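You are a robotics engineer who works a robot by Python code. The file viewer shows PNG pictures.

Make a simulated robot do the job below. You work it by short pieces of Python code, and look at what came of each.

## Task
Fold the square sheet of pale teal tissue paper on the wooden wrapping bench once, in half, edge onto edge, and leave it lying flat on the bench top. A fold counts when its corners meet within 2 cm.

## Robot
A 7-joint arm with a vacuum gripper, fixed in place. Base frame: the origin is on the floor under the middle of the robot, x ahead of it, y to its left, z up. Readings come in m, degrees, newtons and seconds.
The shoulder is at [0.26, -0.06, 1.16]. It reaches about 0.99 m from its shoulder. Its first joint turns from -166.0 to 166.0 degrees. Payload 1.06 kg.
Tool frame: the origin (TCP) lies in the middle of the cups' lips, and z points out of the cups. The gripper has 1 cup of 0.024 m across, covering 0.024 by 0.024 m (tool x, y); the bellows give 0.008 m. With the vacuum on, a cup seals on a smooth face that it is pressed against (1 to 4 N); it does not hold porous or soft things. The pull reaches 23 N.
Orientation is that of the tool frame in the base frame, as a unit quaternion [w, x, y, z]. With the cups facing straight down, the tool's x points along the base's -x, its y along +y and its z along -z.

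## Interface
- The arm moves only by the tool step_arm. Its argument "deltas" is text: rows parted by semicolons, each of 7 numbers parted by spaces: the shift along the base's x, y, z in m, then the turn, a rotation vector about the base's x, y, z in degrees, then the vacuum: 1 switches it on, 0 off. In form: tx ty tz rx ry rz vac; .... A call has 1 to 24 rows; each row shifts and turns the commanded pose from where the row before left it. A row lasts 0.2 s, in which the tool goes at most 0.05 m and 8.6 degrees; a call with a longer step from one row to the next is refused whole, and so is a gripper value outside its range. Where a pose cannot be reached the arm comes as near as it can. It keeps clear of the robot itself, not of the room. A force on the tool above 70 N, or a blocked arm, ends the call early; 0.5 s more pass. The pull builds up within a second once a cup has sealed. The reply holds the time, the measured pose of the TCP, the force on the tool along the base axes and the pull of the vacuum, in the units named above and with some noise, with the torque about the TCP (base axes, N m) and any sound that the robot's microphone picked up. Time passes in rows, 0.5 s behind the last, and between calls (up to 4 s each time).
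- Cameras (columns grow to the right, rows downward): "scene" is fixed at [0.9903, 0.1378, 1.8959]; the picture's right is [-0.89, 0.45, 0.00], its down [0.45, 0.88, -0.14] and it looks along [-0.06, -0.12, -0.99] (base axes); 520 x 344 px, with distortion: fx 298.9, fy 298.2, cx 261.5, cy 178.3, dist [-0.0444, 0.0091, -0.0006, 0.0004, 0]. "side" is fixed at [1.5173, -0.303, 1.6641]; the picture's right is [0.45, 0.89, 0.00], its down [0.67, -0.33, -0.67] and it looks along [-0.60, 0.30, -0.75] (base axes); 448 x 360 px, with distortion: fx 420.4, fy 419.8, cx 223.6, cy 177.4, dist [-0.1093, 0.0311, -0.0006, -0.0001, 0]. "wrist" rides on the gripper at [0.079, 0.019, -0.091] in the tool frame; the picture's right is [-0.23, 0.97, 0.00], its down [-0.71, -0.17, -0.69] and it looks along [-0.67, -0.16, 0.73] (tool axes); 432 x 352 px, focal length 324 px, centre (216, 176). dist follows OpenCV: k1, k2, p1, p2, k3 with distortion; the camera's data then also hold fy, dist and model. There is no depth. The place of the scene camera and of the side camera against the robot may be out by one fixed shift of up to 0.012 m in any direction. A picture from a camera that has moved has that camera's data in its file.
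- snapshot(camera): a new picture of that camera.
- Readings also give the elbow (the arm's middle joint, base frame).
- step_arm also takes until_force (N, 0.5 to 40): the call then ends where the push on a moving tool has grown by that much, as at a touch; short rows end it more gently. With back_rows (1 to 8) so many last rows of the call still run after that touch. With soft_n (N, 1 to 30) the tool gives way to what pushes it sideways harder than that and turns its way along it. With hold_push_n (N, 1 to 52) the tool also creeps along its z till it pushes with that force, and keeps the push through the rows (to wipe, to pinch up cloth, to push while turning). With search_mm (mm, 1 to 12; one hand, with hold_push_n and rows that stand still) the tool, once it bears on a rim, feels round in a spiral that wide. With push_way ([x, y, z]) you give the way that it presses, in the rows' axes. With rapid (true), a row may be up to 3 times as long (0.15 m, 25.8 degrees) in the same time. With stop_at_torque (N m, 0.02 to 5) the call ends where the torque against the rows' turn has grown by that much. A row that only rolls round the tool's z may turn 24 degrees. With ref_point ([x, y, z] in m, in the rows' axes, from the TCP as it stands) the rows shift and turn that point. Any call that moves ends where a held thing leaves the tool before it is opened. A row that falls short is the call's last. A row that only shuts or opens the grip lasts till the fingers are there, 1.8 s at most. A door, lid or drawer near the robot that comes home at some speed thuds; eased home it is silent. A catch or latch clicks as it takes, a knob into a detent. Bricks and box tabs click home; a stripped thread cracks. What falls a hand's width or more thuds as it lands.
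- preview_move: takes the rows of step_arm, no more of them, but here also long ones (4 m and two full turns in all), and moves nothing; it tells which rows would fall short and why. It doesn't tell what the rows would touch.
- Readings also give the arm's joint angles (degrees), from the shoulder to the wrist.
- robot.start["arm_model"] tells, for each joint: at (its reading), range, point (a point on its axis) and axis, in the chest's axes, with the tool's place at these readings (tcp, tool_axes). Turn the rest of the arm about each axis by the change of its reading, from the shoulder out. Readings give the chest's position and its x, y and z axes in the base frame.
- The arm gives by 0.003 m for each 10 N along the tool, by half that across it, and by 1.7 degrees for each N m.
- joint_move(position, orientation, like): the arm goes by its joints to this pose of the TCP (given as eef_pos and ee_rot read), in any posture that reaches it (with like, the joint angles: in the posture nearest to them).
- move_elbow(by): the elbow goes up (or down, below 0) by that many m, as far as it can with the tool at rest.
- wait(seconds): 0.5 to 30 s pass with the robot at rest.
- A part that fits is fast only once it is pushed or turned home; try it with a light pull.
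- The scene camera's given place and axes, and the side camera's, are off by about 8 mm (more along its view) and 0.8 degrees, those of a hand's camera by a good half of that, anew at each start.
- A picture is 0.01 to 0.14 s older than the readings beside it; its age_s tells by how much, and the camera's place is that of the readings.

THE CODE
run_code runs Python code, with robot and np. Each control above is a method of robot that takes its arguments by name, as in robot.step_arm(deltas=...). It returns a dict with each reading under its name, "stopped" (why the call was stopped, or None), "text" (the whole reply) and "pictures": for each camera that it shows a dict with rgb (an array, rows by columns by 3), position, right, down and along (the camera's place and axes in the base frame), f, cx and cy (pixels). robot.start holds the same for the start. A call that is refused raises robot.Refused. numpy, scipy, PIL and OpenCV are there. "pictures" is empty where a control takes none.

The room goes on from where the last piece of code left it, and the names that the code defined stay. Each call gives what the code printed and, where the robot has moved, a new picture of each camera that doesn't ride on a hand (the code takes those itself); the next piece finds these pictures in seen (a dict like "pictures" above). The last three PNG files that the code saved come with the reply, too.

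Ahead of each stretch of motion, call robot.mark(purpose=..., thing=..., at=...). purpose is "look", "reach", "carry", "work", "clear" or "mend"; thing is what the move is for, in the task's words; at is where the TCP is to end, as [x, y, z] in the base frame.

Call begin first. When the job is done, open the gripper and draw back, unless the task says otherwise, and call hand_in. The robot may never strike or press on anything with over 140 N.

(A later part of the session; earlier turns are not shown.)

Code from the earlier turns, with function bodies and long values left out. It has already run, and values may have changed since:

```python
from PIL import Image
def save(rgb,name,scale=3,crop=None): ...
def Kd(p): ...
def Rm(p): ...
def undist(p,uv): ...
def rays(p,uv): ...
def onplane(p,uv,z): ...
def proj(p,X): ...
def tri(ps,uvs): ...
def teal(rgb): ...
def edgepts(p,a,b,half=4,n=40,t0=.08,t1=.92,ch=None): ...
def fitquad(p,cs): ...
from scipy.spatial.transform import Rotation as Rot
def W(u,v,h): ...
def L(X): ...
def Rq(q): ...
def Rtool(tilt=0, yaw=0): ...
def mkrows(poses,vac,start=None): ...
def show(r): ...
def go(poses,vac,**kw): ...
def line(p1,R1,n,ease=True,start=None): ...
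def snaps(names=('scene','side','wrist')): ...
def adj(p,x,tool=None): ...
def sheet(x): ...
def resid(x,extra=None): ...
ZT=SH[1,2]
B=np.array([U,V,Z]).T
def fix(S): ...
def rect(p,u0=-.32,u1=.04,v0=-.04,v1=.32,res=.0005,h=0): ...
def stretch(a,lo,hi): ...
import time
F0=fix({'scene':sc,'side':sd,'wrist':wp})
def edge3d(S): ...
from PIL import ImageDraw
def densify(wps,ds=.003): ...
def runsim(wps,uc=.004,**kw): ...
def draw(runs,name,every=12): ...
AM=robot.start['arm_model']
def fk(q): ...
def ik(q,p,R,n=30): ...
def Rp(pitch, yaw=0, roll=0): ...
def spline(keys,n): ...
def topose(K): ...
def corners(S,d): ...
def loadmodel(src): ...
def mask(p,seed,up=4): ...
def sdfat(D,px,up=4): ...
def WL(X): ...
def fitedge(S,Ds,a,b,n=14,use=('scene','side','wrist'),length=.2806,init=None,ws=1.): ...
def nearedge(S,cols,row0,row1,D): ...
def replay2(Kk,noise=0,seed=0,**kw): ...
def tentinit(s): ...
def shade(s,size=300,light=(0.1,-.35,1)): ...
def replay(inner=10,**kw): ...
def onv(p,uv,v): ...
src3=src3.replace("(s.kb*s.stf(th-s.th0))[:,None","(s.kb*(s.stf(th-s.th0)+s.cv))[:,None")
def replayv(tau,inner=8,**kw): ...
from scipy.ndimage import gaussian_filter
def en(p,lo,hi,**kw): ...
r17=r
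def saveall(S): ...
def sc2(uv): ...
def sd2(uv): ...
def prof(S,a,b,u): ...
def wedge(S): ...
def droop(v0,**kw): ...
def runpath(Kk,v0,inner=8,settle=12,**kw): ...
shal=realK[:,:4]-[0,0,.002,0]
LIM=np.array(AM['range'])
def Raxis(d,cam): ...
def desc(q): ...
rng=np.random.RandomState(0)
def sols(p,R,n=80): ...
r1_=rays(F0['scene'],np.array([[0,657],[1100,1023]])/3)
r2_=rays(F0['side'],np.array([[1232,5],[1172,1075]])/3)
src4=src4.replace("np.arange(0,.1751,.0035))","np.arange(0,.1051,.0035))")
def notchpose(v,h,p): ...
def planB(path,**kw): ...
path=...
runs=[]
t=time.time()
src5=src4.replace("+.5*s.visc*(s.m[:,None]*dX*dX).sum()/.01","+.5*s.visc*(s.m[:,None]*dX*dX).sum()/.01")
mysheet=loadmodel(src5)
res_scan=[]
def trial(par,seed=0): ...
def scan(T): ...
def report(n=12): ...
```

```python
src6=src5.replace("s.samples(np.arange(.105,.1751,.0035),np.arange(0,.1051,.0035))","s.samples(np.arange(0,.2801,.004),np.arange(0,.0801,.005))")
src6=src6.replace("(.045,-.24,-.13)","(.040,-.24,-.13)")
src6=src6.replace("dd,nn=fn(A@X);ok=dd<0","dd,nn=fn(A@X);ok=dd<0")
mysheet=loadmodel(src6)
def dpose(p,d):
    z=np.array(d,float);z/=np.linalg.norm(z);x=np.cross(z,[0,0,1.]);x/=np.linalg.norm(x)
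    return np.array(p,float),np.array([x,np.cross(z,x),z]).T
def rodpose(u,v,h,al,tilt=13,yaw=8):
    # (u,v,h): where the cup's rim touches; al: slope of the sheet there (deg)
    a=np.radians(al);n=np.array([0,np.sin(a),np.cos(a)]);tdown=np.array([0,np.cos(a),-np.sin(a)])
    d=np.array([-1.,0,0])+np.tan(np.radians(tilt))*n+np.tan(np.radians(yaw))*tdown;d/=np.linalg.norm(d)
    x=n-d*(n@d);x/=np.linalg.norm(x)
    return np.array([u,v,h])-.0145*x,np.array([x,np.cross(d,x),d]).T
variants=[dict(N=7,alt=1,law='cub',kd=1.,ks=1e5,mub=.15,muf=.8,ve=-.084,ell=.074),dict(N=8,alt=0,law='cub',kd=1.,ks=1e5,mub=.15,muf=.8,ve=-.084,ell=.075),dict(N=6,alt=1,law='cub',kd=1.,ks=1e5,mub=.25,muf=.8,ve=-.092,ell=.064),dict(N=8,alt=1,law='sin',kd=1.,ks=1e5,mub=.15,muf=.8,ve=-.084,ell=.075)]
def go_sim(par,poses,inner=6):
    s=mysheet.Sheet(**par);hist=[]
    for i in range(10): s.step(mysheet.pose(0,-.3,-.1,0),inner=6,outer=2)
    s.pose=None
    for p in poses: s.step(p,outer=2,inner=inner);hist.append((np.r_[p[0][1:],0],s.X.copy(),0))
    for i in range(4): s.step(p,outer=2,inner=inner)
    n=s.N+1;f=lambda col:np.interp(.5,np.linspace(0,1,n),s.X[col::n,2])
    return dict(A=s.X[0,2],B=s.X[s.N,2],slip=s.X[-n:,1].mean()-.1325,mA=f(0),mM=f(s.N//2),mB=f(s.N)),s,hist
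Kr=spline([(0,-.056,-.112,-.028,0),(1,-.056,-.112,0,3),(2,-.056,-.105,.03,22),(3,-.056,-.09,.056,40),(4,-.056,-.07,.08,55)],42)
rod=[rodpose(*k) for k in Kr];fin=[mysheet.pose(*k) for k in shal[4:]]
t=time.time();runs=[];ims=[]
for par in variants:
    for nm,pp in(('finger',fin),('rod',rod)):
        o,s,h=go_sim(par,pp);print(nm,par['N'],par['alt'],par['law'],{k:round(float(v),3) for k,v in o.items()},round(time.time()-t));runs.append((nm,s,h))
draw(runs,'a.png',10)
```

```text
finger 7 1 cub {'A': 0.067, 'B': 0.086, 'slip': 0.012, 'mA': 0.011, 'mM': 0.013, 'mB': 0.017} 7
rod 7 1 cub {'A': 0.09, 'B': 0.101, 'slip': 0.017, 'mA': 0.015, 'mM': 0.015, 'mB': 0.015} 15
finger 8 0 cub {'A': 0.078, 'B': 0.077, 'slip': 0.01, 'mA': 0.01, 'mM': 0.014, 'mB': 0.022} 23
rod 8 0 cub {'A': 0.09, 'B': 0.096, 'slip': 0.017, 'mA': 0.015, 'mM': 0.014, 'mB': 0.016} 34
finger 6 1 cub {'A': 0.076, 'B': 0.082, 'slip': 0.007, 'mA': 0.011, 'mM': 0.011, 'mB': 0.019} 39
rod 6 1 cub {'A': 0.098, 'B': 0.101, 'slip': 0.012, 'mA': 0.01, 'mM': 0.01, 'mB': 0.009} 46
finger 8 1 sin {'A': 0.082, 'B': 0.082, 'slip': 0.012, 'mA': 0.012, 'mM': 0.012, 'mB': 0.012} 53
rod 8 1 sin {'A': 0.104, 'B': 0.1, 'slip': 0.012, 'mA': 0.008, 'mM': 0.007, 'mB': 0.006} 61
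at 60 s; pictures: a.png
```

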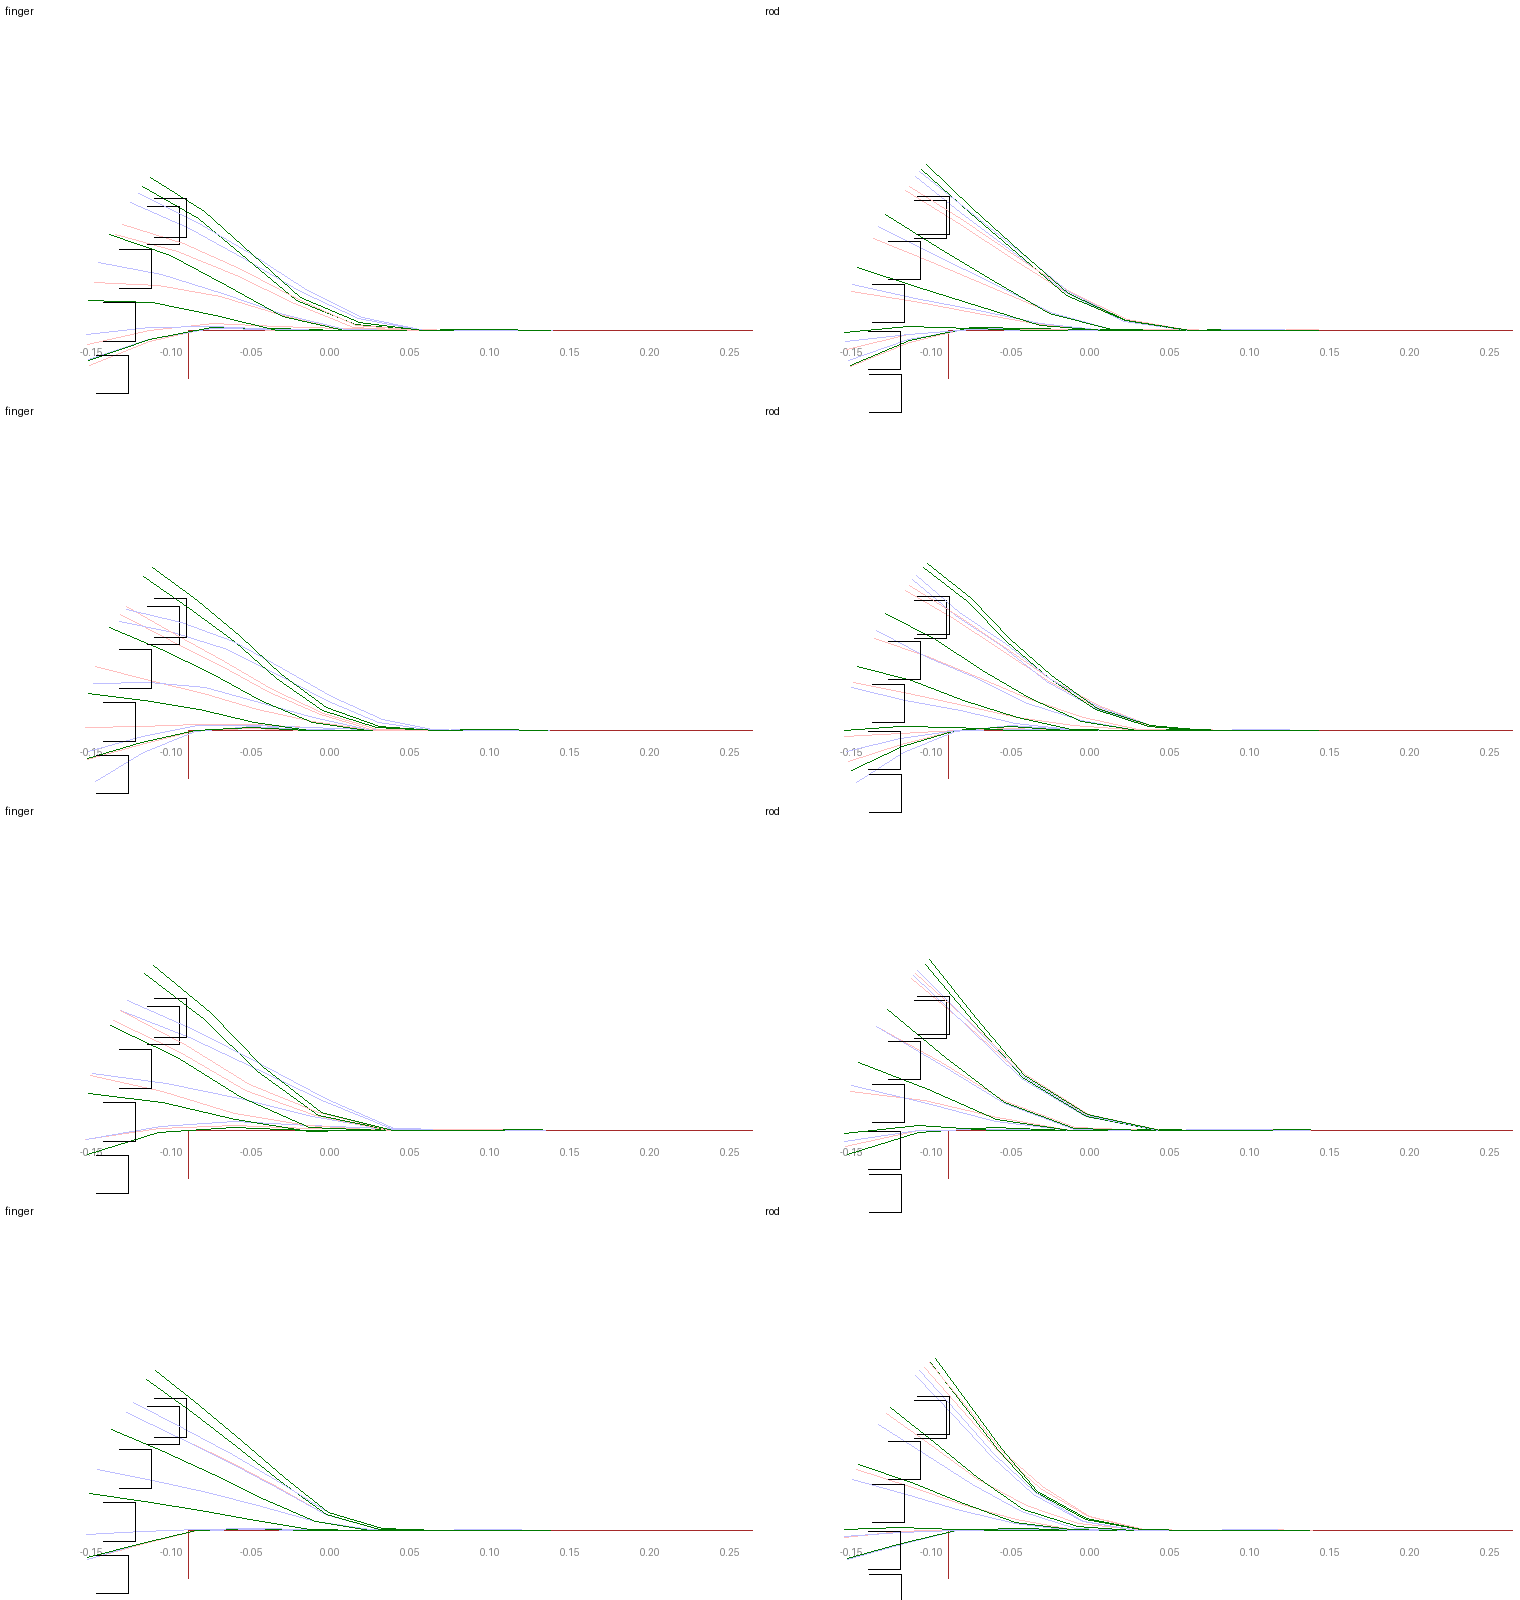

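```python
def rodR(al,tilt=13,yaw=10,roll=0):
    a=np.radians(al);n=np.array([0,np.sin(a),np.cos(a)]);td=np.array([0,np.cos(a),-np.sin(a)]);T=np.radians(tilt);Y=np.radians(yaw)
    d=(np.array([-1.,0,0])*np.cos(Y)+td*np.sin(Y))*np.cos(T)+n*np.sin(T)
    x=n-d*(n@d);x/=np.linalg.norm(x)
    return Raxis(d,-td)*Rot.from_rotvec([0,0,np.radians(roll)]),d,x
def rodP(u,v,h,al,tilt=13,yaw=10,roll=0):
    R,d,x=rodR(al,tilt,yaw,roll);return W(*(np.array([u,v,h])-.012*x)),R
def armpts(q):
    # (name, point in bench axes, radius)
    pts,ax,R=fk(q);fe=pts[4]+ax[4]*((pts[5]-pts[4])@ax[4]);j=(fe-pts[5])/np.linalg.norm(fe-pts[5]);out=[]
    for t in np.linspace(.2,1,6): out.append(('upper',pts[1]+(pts[3]-pts[1])*t,.065))
    for t in np.linspace(0,1,10): out.append(('fore',pts[3]+(fe-pts[3])*t,.06 if t<.35 else .046))
    for t in(-.018,.02): out.append(('wrist',pts[5]+j*t,.05))
    out.append(('link',pts[7]+R.apply([0,0,-.14]),.04));out.append(('flange',pts[7]+R.apply([0,0,-.11]),.037))
    out.append(('cam',pts[7]+R.apply([.088,.021,-.101]),.022));out.append(('ej',pts[7]+R.apply([-.03,0,-.06]),.018))
    return [(n,L(p),r) for n,p,r in out]
def boxd(p,lo,hi): 
    d=np.maximum(np.array(lo)-p,p-np.array(hi));return np.linalg.norm(np.maximum(d,0))+min(d.max(),0)
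def clear(q,cornerB=None):
    out={}
    for n,p,r in armpts(q):
        for k,d in(('bench',min(boxd(p,[-2,-.084,-.042],[2,1,0]),boxd(p,[-2,-.07,-1],[2,1,0]),boxd(p,[.2,-.103,-.2],[.36,0,-.14]))),('cart',boxd(WL(p),[-.4,-.235,.9],[.365,.235,.966])),('box',boxd(p,[-.025,.358,0],[.152,.5,.115])),('disp',boxd(p,[.29,.28,0],[.62,.6,.14])),('shelf',boxd(p,[-2,.335,.28],[2,1,.6]))):
            if k not in out or d-r<out[k][0]: out[k]=(round(float(d-r),3),n)
        if cornerB is not None and n=='fore':
            d=np.linalg.norm(p-cornerB,axis=1).min()-r
            if 'sheet' not in out or d<out['sheet'][0]: out['sheet']=(round(float(d),3),n)
    return out
def family(q0,p,R,steps=14):
    out=[q0]
    for sg in(1,-1):
        q=q0.copy();prev=None
        for i in range(steps):
            pts,ax,Rt=fk(q);J=np.vstack([np.cross(ax,pts[7]-pts[:7]).T,.3*ax.T]);nv=np.linalg.svd(J)[2][-1]
            nv=nv*sg*np.sign(nv[0]) if prev is None else nv*np.sign(nv@prev);prev=nv
            q=ik(q+nv*14,p,R,10)
            if (q>LIM[:,0]).all() and (q<LIM[:,1]).all(): out.append(q.copy())
    return sorted(out,key=lambda q:q[0])
for uc in(.08,0.):
  p,R=rodP(uc-.06,-.108,-.03,0)
  q=ik([-35,85,-27,120,-118,88,124],p,R);print(uc)
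  cb=np.array([[uc+.14,v,h] for v,h in((-.145,-.02),(-.11,-.005),(-.08,0))])
  for qq_ in family(q,p,R): c=clear(qq_,cb);print(desc(qq_),c['bench'],c['cart'],c['sheet'])
```

```text
0.08
q [-77 118 -57 121 -92  31 118] elbow [ 0.56 -0.15  0.05] wrist [ 0.207 -0.141 -0.086] fore-end [ 0.209 -0.191 -0.04 ] (-0.002, 'wrist') (-0.048, 'upper') (0.006, 'fore')
q [-71 111 -53 121 -96  41 117] elbow [ 0.54 -0.12  0.09] wrist [ 0.207 -0.141 -0.086] fore-end [ 0.209 -0.192 -0.041] (-0.002, 'wrist') (-0.008, 'upper') (0.001, 'fore')
q [-66 104 -49 121 -99  50 116] elbow [ 0.52 -0.09  0.13] wrist [ 0.207 -0.141 -0.086] fore-end [ 0.208 -0.193 -0.042] (-0.001, 'wrist') (0.038, 'upper') (-0.003, 'fore')
q [ -60   98  -44  121 -102   60  114] elbow [ 0.48 -0.07  0.17] wrist [ 0.207 -0.141 -0.086] fore-end [ 0.208 -0.194 -0.044] (-0.001, 'wrist') (0.078, 'upper') (-0.006, 'fore')
q [ -53   93  -39  121 -105   69  112] elbow [ 0.44 -0.06  0.21] wrist [ 0.207 -0.141 -0.086] fore-end [ 0.207 -0.196 -0.046] (-0.001, 'wrist') (0.105, 'upper') (-0.008, 'fore')
q [ -46   89  -33  121 -108   78  109] elbow [ 0.39 -0.05  0.24] wrist [ 0.207 -0.141 -0.086] fore-end [ 0.206 -0.198 -0.048] (-0.001, 'wrist') (0.121, 'upper') (-0.009, 'fore')
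q [ -39   85  -27  121 -112   86  106] elbow [ 0.34 -0.06  0.26] wrist [ 0.207 -0.141 -0.086] fore-end [ 0.205 -0.199 -0.051] (-0.0, 'wrist') (0.129, 'upper') (-0.007, 'fore')
q [ -32   82  -21  120 -116   94  103] elbow [ 0.29 -0.07  0.28] wrist [ 0.207 -0.141 -0.086] fore-end [ 0.204 -0.201 -0.054] (0.0, 'wrist') (0.133, 'upper') (-0.004, 'fore')
q [ -24   81  -14  120 -120  102   99] elbow [ 0.25 -0.09  0.29] wrist [ 0.207 -0.141 -0.086] fore-end [ 0.203 -0.203 -0.058] (0.001, 'ej') (0.135, 'upper') (0.001, 'fore')
q [ -16   80   -8  119 -126  109   95] elbow [ 0.2  -0.11  0.29] wrist [ 0.207 -0.141 -0.086] fore-end [ 0.201 -0.205 -0.063] (0.001, 'ej') (0.136, 'upper') (0.007, 'fore')
0.0
q [ -61  115  -61  114 -103   38  123] elbow [ 0.47 -0.11  0.07] wrist [ 0.127 -0.141 -0.086] fore-end [ 0.131 -0.188 -0.037] (0.0, 'fore') (0.008, 'upper') (-0.001, 'fore')
q [ -57  108  -56  114 -106   48  119] elbow [ 0.45 -0.08  0.11] wrist [ 0.127 -0.141 -0.086] fore-end [ 0.13  -0.19  -0.039] (0.001, 'ej') (0.044, 'upper') (-0.004, 'fore')
q [ -51  102  -51  114 -108   57  116] elbow [ 0.42 -0.07  0.15] wrist [ 0.127 -0.141 -0.086] fore-end [ 0.129 -0.193 -0.042] (0.001, 'ej') (0.078, 'upper') (-0.006, 'fore')
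q [ -45   96  -45  114 -111   65  113] elbow [ 0.38 -0.06  0.19] wrist [ 0.127 -0.141 -0.086] fore-end [ 0.127 -0.195 -0.045] (0.001, 'ej') (0.101, 'upper') (-0.008, 'fore')
q [ -39   91  -39  114 -115   74  109] elbow [ 0.34 -0.06  0.22] wrist [ 0.127 -0.141 -0.086] fore-end [ 0.126 -0.197 -0.048] (0.001, 'ej') (0.116, 'upper') (-0.008, 'fore')
q [ -33   87  -33  113 -119   82  106] elbow [ 0.29 -0.07  0.25] wrist [ 0.127 -0.141 -0.086] fore-end [ 0.125 -0.2   -0.052] (0.001, 'ej') (0.127, 'upper') (-0.006, 'fore')
q [ -26   84  -27  113 -123   89  101] elbow [ 0.25 -0.08  0.27] wrist [ 0.127 -0.141 -0.086] fore-end [ 0.124 -0.202 -0.056] (0.001, 'ej') (0.131, 'upper') (-0.002, 'fore')
q [ -18   82  -20  112 -128   96   97] elbow [ 0.21 -0.1   0.28] wrist [ 0.127 -0.141 -0.086] fore-end [ 0.122 -0.204 -0.061] (0.001, 'ej') (0.134, 'upper') (0.003, 'fore')
q [ -11   80  -13  112 -134  102   92] elbow [ 0.17 -0.13  0.29] wrist [ 0.127 -0.141 -0.086] fore-end [ 0.12  -0.206 -0.066] (0.001, 'ej') (0.136, 'upper') (0.009, 'fore')
q [  -4   80   -6  111 -140  107   86] elbow [ 0.13 -0.16  0.29] wrist [ 0.127 -0.141 -0.086] fore-end [ 0.119 -0.207 -0.073] (0.001, 'ej') (0.136, 'upper') (0.016, 'fore')
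q [   3   81    0  110 -146  112   80] elbow [ 0.1  -0.19  0.29] wrist [ 0.127 -0.141 -0.086] fore-end [ 0.117 -0.208 -0.08 ] (0.001, 'ej') (0.135, 'upper') (0.023, 'fore')
at 60 s; pictures: none, as the robot has not moved
```

```python
def avgsnap(c,n=8):
    ps_=[robot.snapshot(camera=c)['pictures'][c] for i in range(n)];p=dict(ps_[0]);p['rgb']=np.mean([np.asarray(x['rgb'],float) for x in ps_],0);return fix({c:p})[c]
pS=avgsnap('side');pW=avgsnap('wrist',4)
a=pS['rgb'][...,2];pts=[]
for x in range(144,246,2):
    y0=int(np.interp(x,[142,158,170,246],[184,182.5,184.5,204]));col=a[y0-5:y0+7,x];hi=col[:2].mean();lo=col[-2:].mean()
    pts.append((x,y0-5-.5+((col-lo)/(hi-lo)).sum()))
rr=rays(pS,pts)@B;o=L(pS['position']);P=o+rr*((-.0768-o[0])/rr[:,0])[:,None]
print((P[:,1:].T*1000).round(1))
im=Image.new('RGB',(1300,500),'white');D=ImageDraw.Draw(im)
for v,h in P[:,1:]: x,y=(v+.17)*6000,120-h*6000;D.ellipse([x-3,y-3,x+3,y+3],fill='black')
for v in np.arange(-.16,.05,.01): D.line([(v+.17)*6000,0,(v+.17)*6000,500],fill=(220,220,220));D.text(((v+.17)*6000,5),'%.0f'%(v*1000),fill='gray')
im.save('a.png')
save(stretch(pS['rgb'],60,200),'b.png',12,(135,110,235,200))
save(stretch(gaussian_filter(pW['rgb'].mean(2),1),140,205),'c.png',3)
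```

```text
[[-1.425e+02 -1.352e+02 -1.294e+02 -1.236e+02 -1.178e+02 -1.121e+02
  -1.063e+02 -1.007e+02 -9.530e+01 -8.960e+01 -8.440e+01 -7.900e+01
  -7.370e+01 -6.850e+01 -6.330e+01 -5.810e+01 -5.300e+01 -4.780e+01
  -4.270e+01 -3.760e+01 -3.250e+01 -2.740e+01 -2.230e+01 -1.720e+01
  -1.210e+01 -7.100e+00 -2.000e+00  3.000e+00  8.000e+00  1.310e+01
   1.810e+01  2.310e+01  2.810e+01  3.310e+01  3.800e+01  4.300e+01
   4.800e+01  5.290e+01  5.780e+01  6.270e+01  6.770e+01  7.260e+01
   7.740e+01  8.230e+01  8.720e+01  9.210e+01  9.690e+01  1.017e+02
   1.066e+02  1.114e+02  1.162e+02]
 [-3.600e+01 -2.350e+01 -2.100e+01 -1.810e+01 -1.480e+01 -1.190e+01
  -8.800e+00 -6.300e+00 -4.900e+00 -1.600e+00 -1.500e+00  1.000e-01
   6.000e-01  7.000e-01  9.000e-01  4.000e-01  4.000e-01  2.000e-01
  -5.000e-01 -4.000e-01 -1.300e+00 -1.100e+00 -1.600e+00 -2.300e+00
  -1.900e+00 -1.600e+00 -2.300e+00 -1.800e+00 -2.500e+00 -1.900e+00
  -2.800e+00 -2.700e+00 -2.500e+00 -2.300e+00 -2.200e+00 -1.900e+00
  -2.100e+00 -1.900e+00 -2.000e+00 -2.100e+00 -1.500e+00 -1.900e+00
  -2.200e+00 -2.000e+00 -2.300e+00 -2.000e+00 -2.300e+00 -1.700e+00
  -1.700e+00 -1.800e+00 -1.600e+00]]
at 60 s; pictures: a.png, b.png, c.png
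```

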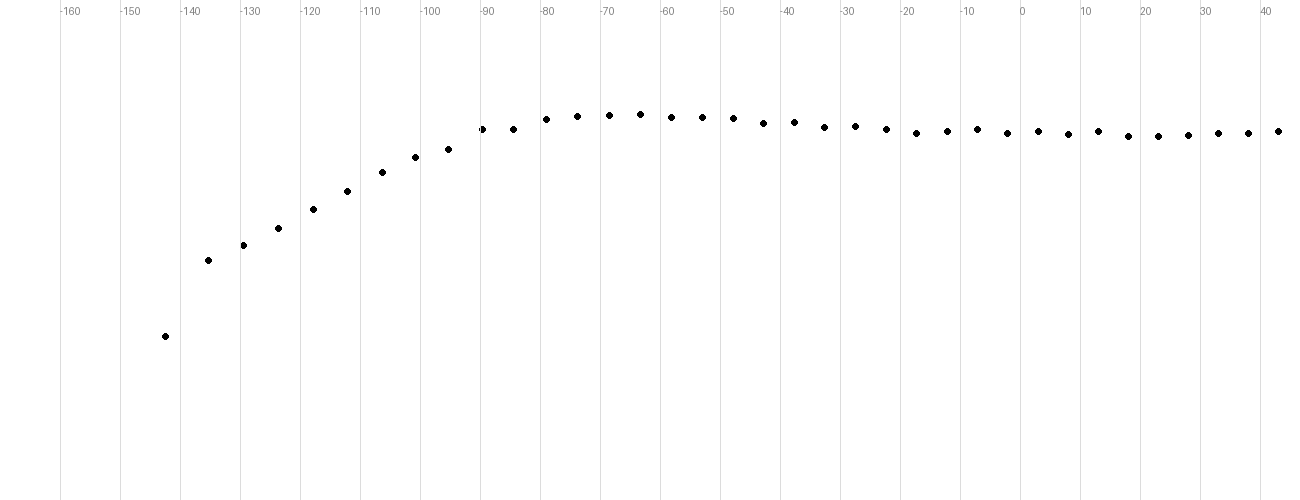

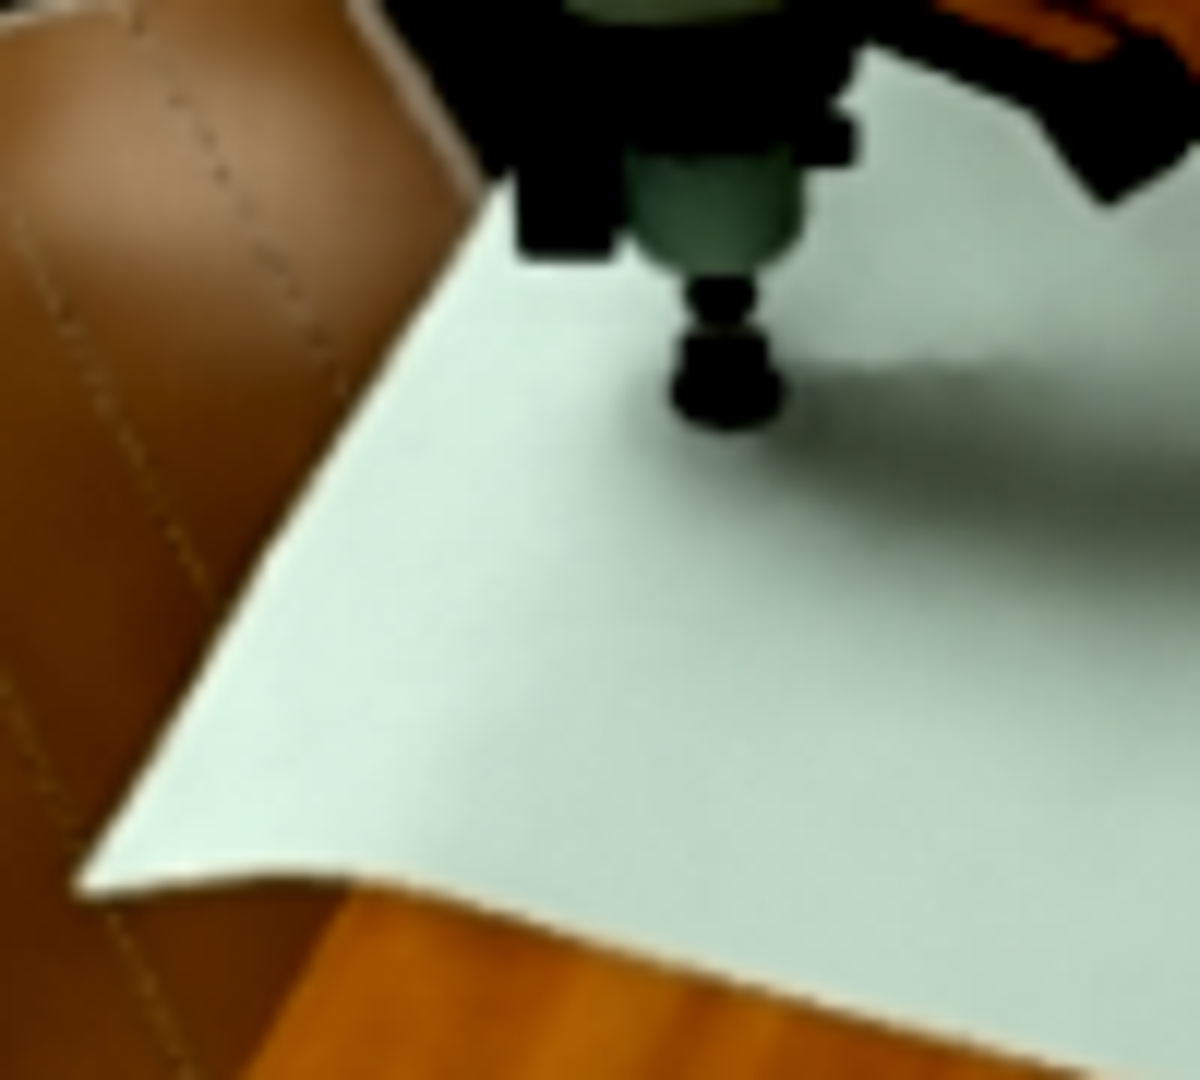

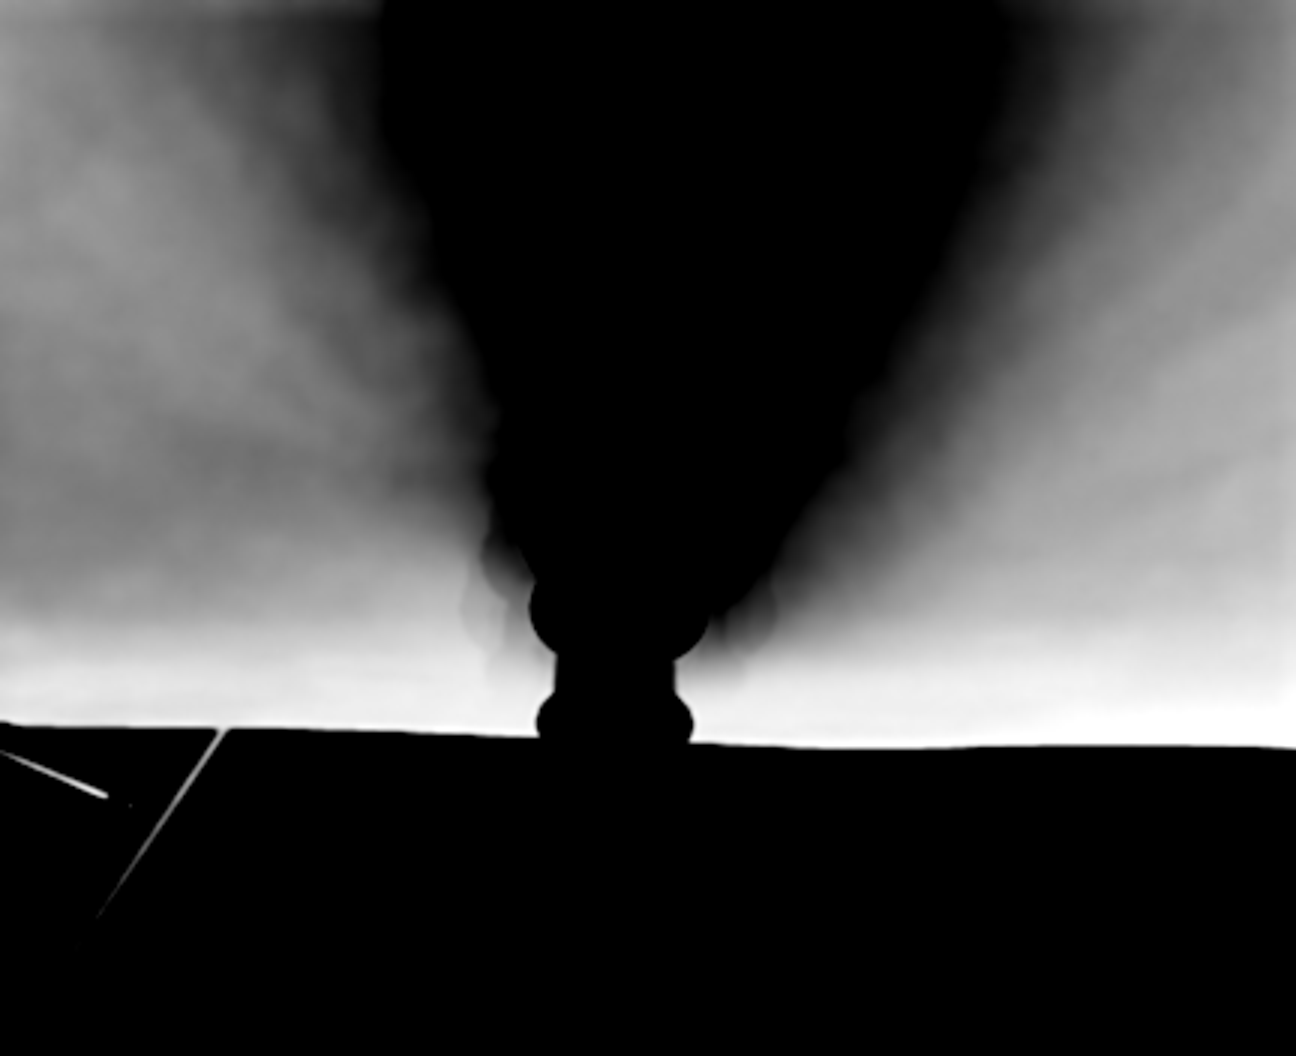

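```python
src7=src5.replace("ks=3000.,kd=2.,law='sin'):","ks=3000.,kd=2.,law='sin',kt=1.,jit=0.,seed=0,wide=False):")
src7=src7.replace("        I=lambda i,j:j*(N+1)+i;T=[]","""        rs=np.random.RandomState(seed);M0=s.M.copy();J=rs.uniform(-jit,jit,s.M.shape)*d*((s.M>1e-6)&(s.M<side-1e-6));s.M=s.M+J;s.X[:,:2]+=J
        I=lambda i,j:j*(N+1)+i;T=[]""")
src7=src7.replace("or (alt==3 and (i+j)%2==0):","or (alt==3 and (i+j)%2==0) or (alt==4 and rs.rand()<.5) or (alt==5 and j%2) or (alt==6 and i%2):")
src7=src7.replace("le=np.linalg.norm(s.X[s.H[:,0]]-s.X[s.H[:,1]],axis=1)\n        s.kb=ell**3*np.where(le>1.1*d,kd,1.)","ee=M0[s.H[:,0]]-M0[s.H[:,1]];le=np.linalg.norm(ee,axis=1)\n        s.kb=ell**3*np.where(le>1.1*d,kd,np.where(abs(ee[:,0])<1e-6,kt,1.))")
src7=src7.replace("s.Sf=s.samples(np.arange(.105,.1751,.0035),np.arange(0,.1051,.0035))","s.Sf=s.samples(np.arange(0,.2801,.004),np.arange(0,.0801,.005)) if wide else s.samples(np.arange(.119,.1611,.0035),np.arange(0,.0631,.0035))")
src7=src7.replace("(.045,-.24,-.13)","(.040,-.24,-.13)")
mysheet=loadmodel(src7)
res_scan=[]
def scan(T):
    t=time.time()
    while time.time()-t<T:
        N=int(rng.choice([4,4,5,6,6,7,8]));jit=float(rng.choice([0,0,.05,.15]))
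        par=dict(N=N,alt=int(rng.choice([0,1,3,4,5,6])),law='sin',kd=float(rng.choice([.5,1,2])),kt=float(rng.choice([1,1,.35])),jit=jit,seed=int(rng.randint(999)),ks=float(rng.choice([1e3,1e4,1e5])),mub=float(rng.choice([.15,.4])),muf=.8,ve=-.088,ell=float(rng.uniform(.03 if jit else .055,.07)),visc=.3,inner=8)
        try: o,s=trial(par)
        except Exception as e: print(e);continue
        res_scan.append((par,o))
scan(280);report(14)
```

```text
81 real droop -.019 A .0825 B .052 slip .016 mA .031 mB .012
{'N': 5, 'alt': 5, 'law': 'sin', 'kd': 1.0, 'kt': 1.0, 'jit': 0.05, 'seed': 943, 'ks': 1000.0, 'mub': 0.15, 'muf': 0.8, 've': -0.088, 'ell': 0.051, 'visc': 0.3, 'inner': 8} {'droop': -0.033, 'A': 0.083, 'B': 0.074, 'slip': -0.003, 'mA': 0.015, 'mB': 0.025}
{'N': 6, 'alt': 6, 'law': 'sin', 'kd': 1.0, 'kt': 1.0, 'jit': 0.0, 'seed': 781, 'ks': 10000.0, 'mub': 0.15, 'muf': 0.8, 've': -0.088, 'ell': 0.066, 'visc': 0.3, 'inner': 8} {'droop': -0.016, 'A': 0.083, 'B': 0.083, 'slip': 0.014, 'mA': 0.018, 'mB': 0.018}
{'N': 8, 'alt': 0, 'law': 'sin', 'kd': 1.0, 'kt': 1.0, 'jit': 0.05, 'seed': 292, 'ks': 10000.0, 'mub': 0.15, 'muf': 0.8, 've': -0.088, 'ell': 0.044, 'visc': 0.3, 'inner': 8} {'droop': -0.031, 'A': 0.091, 'B': 0.07, 'slip': -0.016, 'mA': 0.006, 'mB': 0.024}
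{'N': 5, 'alt': 1, 'law': 'sin', 'kd': 1.0, 'kt': 0.35, 'jit': 0.15, 'seed': 623, 'ks': 10000.0, 'mub': 0.4, 'muf': 0.8, 've': -0.088, 'ell': 0.064, 'visc': 0.3, 'inner': 8} {'droop': -0.023, 'A': 0.098, 'B': 0.083, 'slip': -0.0, 'mA': 0.012, 'mB': 0.009}
{'N': 5, 'alt': 1, 'law': 'sin', 'kd': 1.0, 'kt': 0.35, 'jit': 0.0, 'seed': 210, 'ks': 1000.0, 'mub': 0.4, 'muf': 0.8, 've': -0.088, 'ell': 0.055, 'visc': 0.3, 'inner': 8} {'droop': -0.031, 'A': 0.095, 'B': 0.083, 'slip': -0.003, 'mA': 0.01, 'mB': 0.01}
{'N': 5, 'alt': 1, 'law': 'sin', 'kd': 1.0, 'kt': 1.0, 'jit': 0.0, 'seed': 730, 'ks': 1000.0, 'mub': 0.15, 'muf': 0.8, 've': -0.088, 'ell': 0.068, 'visc': 0.3, 'inner': 8} {'droop': -0.02, 'A': 0.095, 'B': 0.086, 'slip': -0.001, 'mA': 0.009, 'mB': 0.009}
{'N': 5, 'alt': 4, 'law': 'sin', 'kd': 1.0, 'kt': 1.0, 'jit': 0.15, 'seed': 479, 'ks': 100000.0, 'mub': 0.4, 'muf': 0.8, 've': -0.088, 'ell': 0.041, 'visc': 0.3, 'inner': 8} {'droop': -0.032, 'A': -0.006, 'B': 0.028, 'slip': 0.004, 'mA': 0.004, 'mB': 0.014}
{'N': 6, 'alt': 5, 'law': 'sin', 'kd': 1.0, 'kt': 1.0, 'jit': 0.15, 'seed': 835, 'ks': 1000.0, 'mub': 0.15, 'muf': 0.8, 've': -0.088, 'ell': 0.053, 'visc': 0.3, 'inner': 8} {'droop': -0.029, 'A': 0.086, 'B': 0.081, 'slip': 0.0, 'mA': 0.012, 'mB': 0.006}
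{'N': 5, 'alt': 3, 'law': 'sin', 'kd': 2.0, 'kt': 1.0, 'jit': 0.15, 'seed': 464, 'ks': 10000.0, 'mub': 0.4, 'muf': 0.8, 've': -0.088, 'ell': 0.056, 'visc': 0.3, 'inner': 8} {'droop': -0.024, 'A': 0.082, 'B': 0.092, 'slip': -0.0, 'mA': 0.009, 'mB': 0.008}
{'N': 8, 'alt': 1, 'law': 'sin', 'kd': 1.0, 'kt': 0.35, 'jit': 0.0, 'seed': 69, 'ks': 10000.0, 'mub': 0.4, 'muf': 0.8, 've': -0.088, 'ell': 0.061, 'visc': 0.3, 'inner': 8} {'droop': -0.016, 'A': 0.078, 'B': 0.078, 'slip': 0.003, 'mA': 0.008, 'mB': 0.008}
{'N': 5, 'alt': 5, 'law': 'sin', 'kd': 2.0, 'kt': 0.35, 'jit': 0.0, 'seed': 20, 'ks': 10000.0, 'mub': 0.4, 'muf': 0.8, 've': -0.088, 'ell': 0.063, 'visc': 0.3, 'inner': 8} {'droop': -0.023, 'A': 0.099, 'B': 0.093, 'slip': -0.0, 'mA': 0.007, 'mB': 0.009}
{'N': 7, 'alt': 3, 'law': 'sin', 'kd': 1.0, 'kt': 1.0, 'jit': 0.15, 'seed': 597, 'ks': 100000.0, 'mub': 0.4, 'muf': 0.8, 've': -0.088, 'ell': 0.054, 'visc': 0.3, 'inner': 8} {'droop': -0.016, 'A': 0.089, 'B': 0.066, 'slip': -0.0, 'mA': 0.008, 'mB': 0.008}
{'N': 6, 'alt': 1, 'law': 'sin', 'kd': 1.0, 'kt': 1.0, 'jit': 0.0, 'seed': 296, 'ks': 100000.0, 'mub': 0.15, 'muf': 0.8, 've': -0.088, 'ell': 0.066, 'visc': 0.3, 'inner': 8} {'droop': -0.016, 'A': 0.077, 'B': 0.076, 'slip': 0.004, 'mA': 0.008, 'mB': 0.008}
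{'N': 7, 'alt': 3, 'law': 'sin', 'kd': 0.5, 'kt': 0.35, 'jit': 0.15, 'seed': 594, 'ks': 1000.0, 'mub': 0.4, 'muf': 0.8, 've': -0.088, 'ell': 0.055, 'visc': 0.3, 'inner': 8} {'droop': -0.016, 'A': 0.093, 'B': 0.072, 'slip': -0.002, 'mA': 0.008, 'mB': 0.007}
at 60 s; pictures: none, as the robot has not moved
```

```python
robot.mark(purpose='reach',thing='overhanging edge of the tissue paper',at=W(.079,-.108,-.036).round(4).tolist())
K=spline([(0,.079,-.067,-.003,90,2.85,0),(3,.094,-.056,-.003,90,2.85,0),(5,.094,-.058,.02,88,2.5,0),(9,.09,-.11,.05,64,1.5,0),(14,.083,-.18,.022,30,0,0),(18,.08,-.186,-.03,8,0,0),(21,.079,-.155,-.042,0,0,0),(24,.079,-.108,-.038,0,0,0)],24)
K[:3,2]=-.003
ps=topose(K)
print(max(np.degrees((b[1]*a[1].inv()).magnitude()) for a,b in zip(ps,ps[1:])))
q=r17['joint angles']
for p,R in ps: q=ik(q,p,R)
print(desc(q),clear(q));print(robot.preview_move(deltas=mkrows(ps,0))['text'])
r=go(ps,0)
S19=fix(snaps());r19=r
saveall(S19)
```

```text
7.360876233459875
q [ 83 116  69 117  14   7  30] elbow [ 0.09 -0.66  0.06] wrist [ 0.079 -0.306 -0.038] fore-end [ 0.029 -0.306  0.009] {'bench': (0.07, 'ej'), 'cart': (0.026, 'upper'), 'box': (0.512, 'ej'), 'disp': (0.485, 'ej'), 'shelf': (0.568, 'cam')}
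every row is in reach
t 65.3 L [ 0.0787 -0.1078 -0.0391] z [ 0.004  1.    -0.003] F [0.6, 0.0, -1.0] pull 0.0 stop None q [82.3, 115.5, 68.0, 115.3, 20.8, 8.5, 23.0]
at 65 s; pictures: scene, side, wrist.png, scene.png, side.png
```

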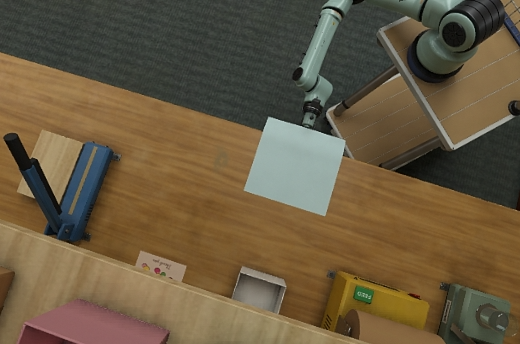

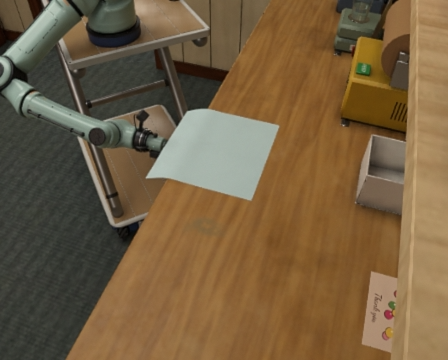

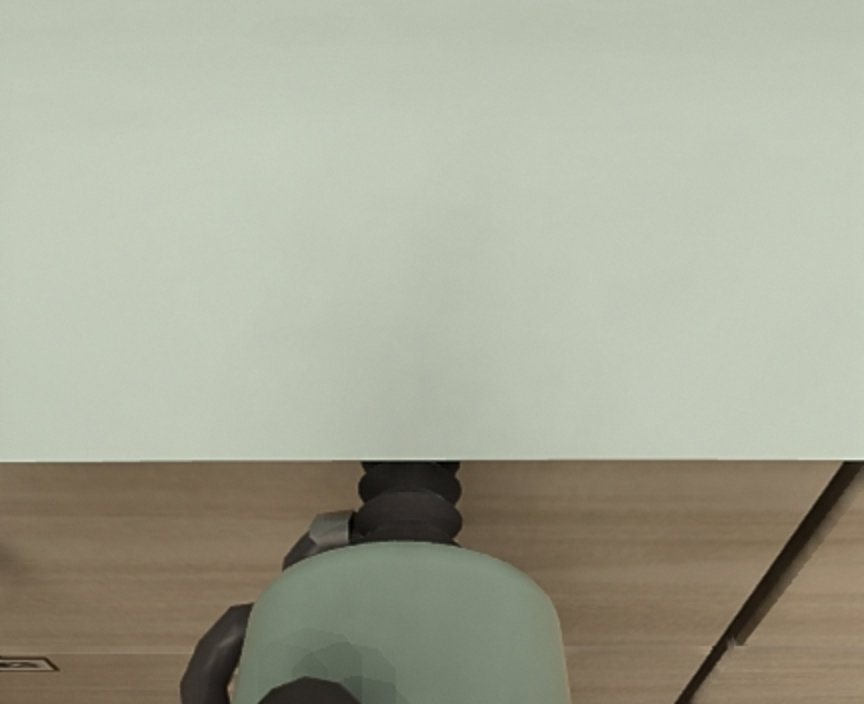

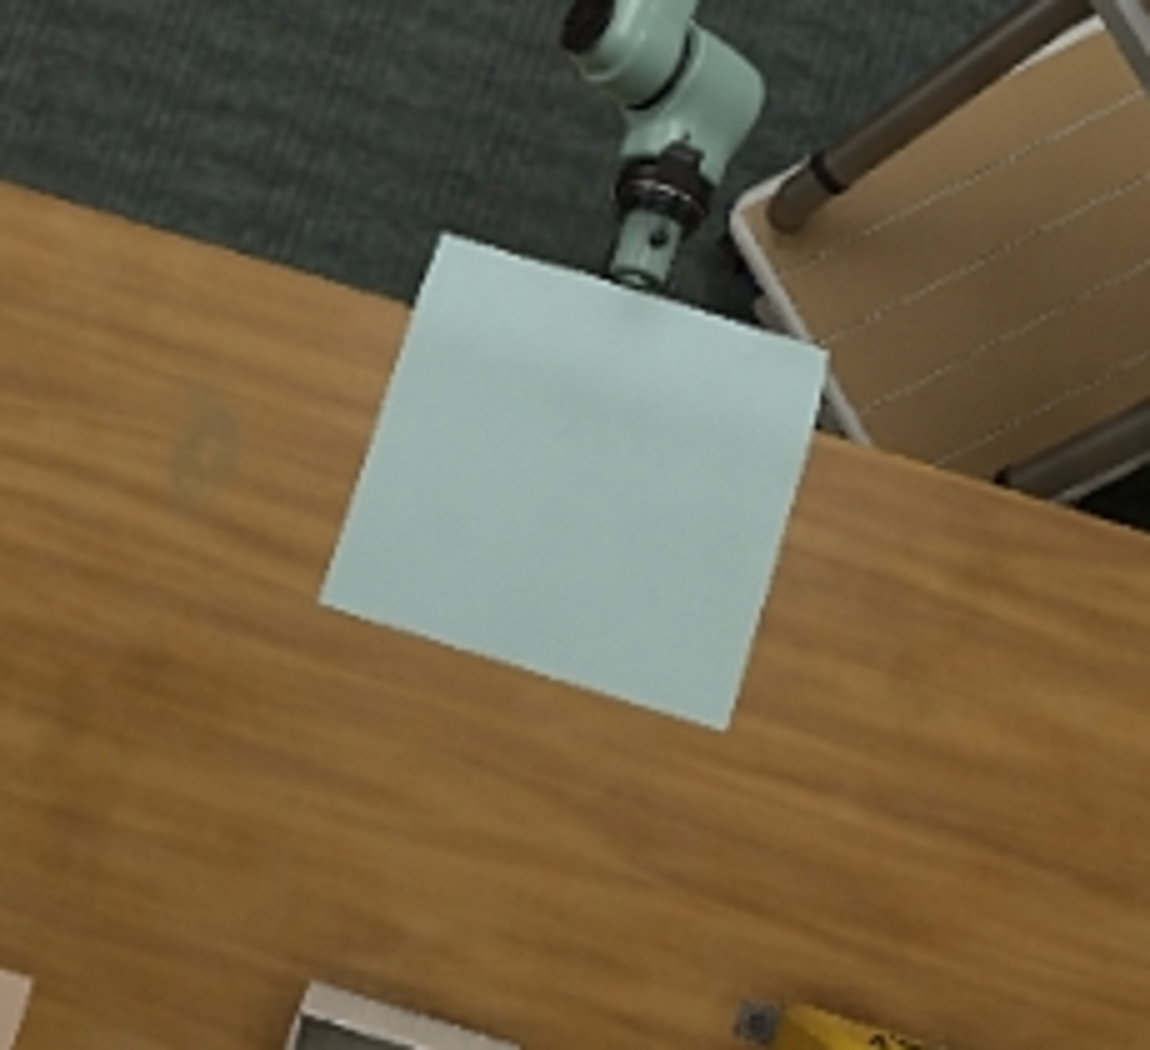

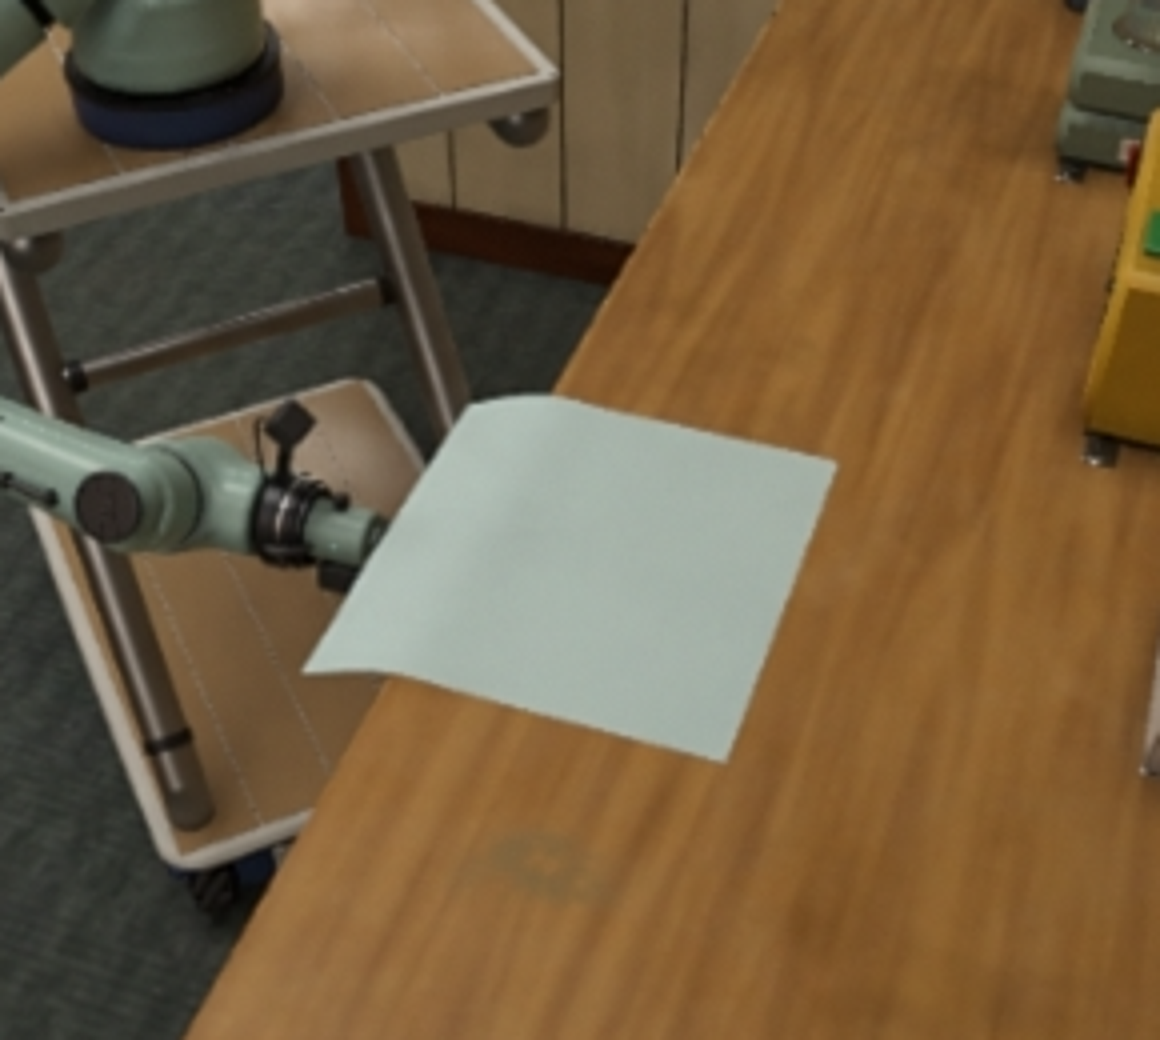

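```python
c=corners(S19,{'A':((442,232),(302,672)),'B':((829,352),(471,404)),'C':((727,731),(838,463)),'D':((319,601),(726,764))})
robot.mark(purpose='work',thing='fold the tissue paper in half',at=W(.079,.10,.003).round(4).tolist())
K=spline([(0,.079,-.108,-.038,0,0,0),(3,.079,-.108,-.024,0,0,0),(16,.079,-.106,.003,0,0,0)],16)
r=go(topose(K),0)
S20=fix(snaps());r20=r
def saveall(S,lo=120,hi=205):
    save(S['wrist']['rgb'],'wrist.png',2);save(S['scene']['rgb'],'scene.png',5,(180,70,410,280));save(S['side']['rgb'],'side.png',4,(70,10,360,270))
saveall(S20)
```

```text
A [-0.0606 -0.1464 -0.0229] [0.001 0.001]
B [ 0.2214 -0.1463 -0.0265] [0.0011 0.0011]
C [ 0.2214  0.1277 -0.0043] [0.0004 0.0004]
D [-0.0605  0.1275 -0.0023] [0.0011 0.0011]
t 68.8 L [ 0.0784 -0.1059  0.0023] z [ 0.004  1.    -0.003] F [0.5, 0.0, 0.2] pull 0.1 stop None q [81.9, 112.3, 71.4, 119.1, 23.9, 5.1, 24.2]
at 69 s; pictures: scene, side, wrist.png, scene.png, side.png
```

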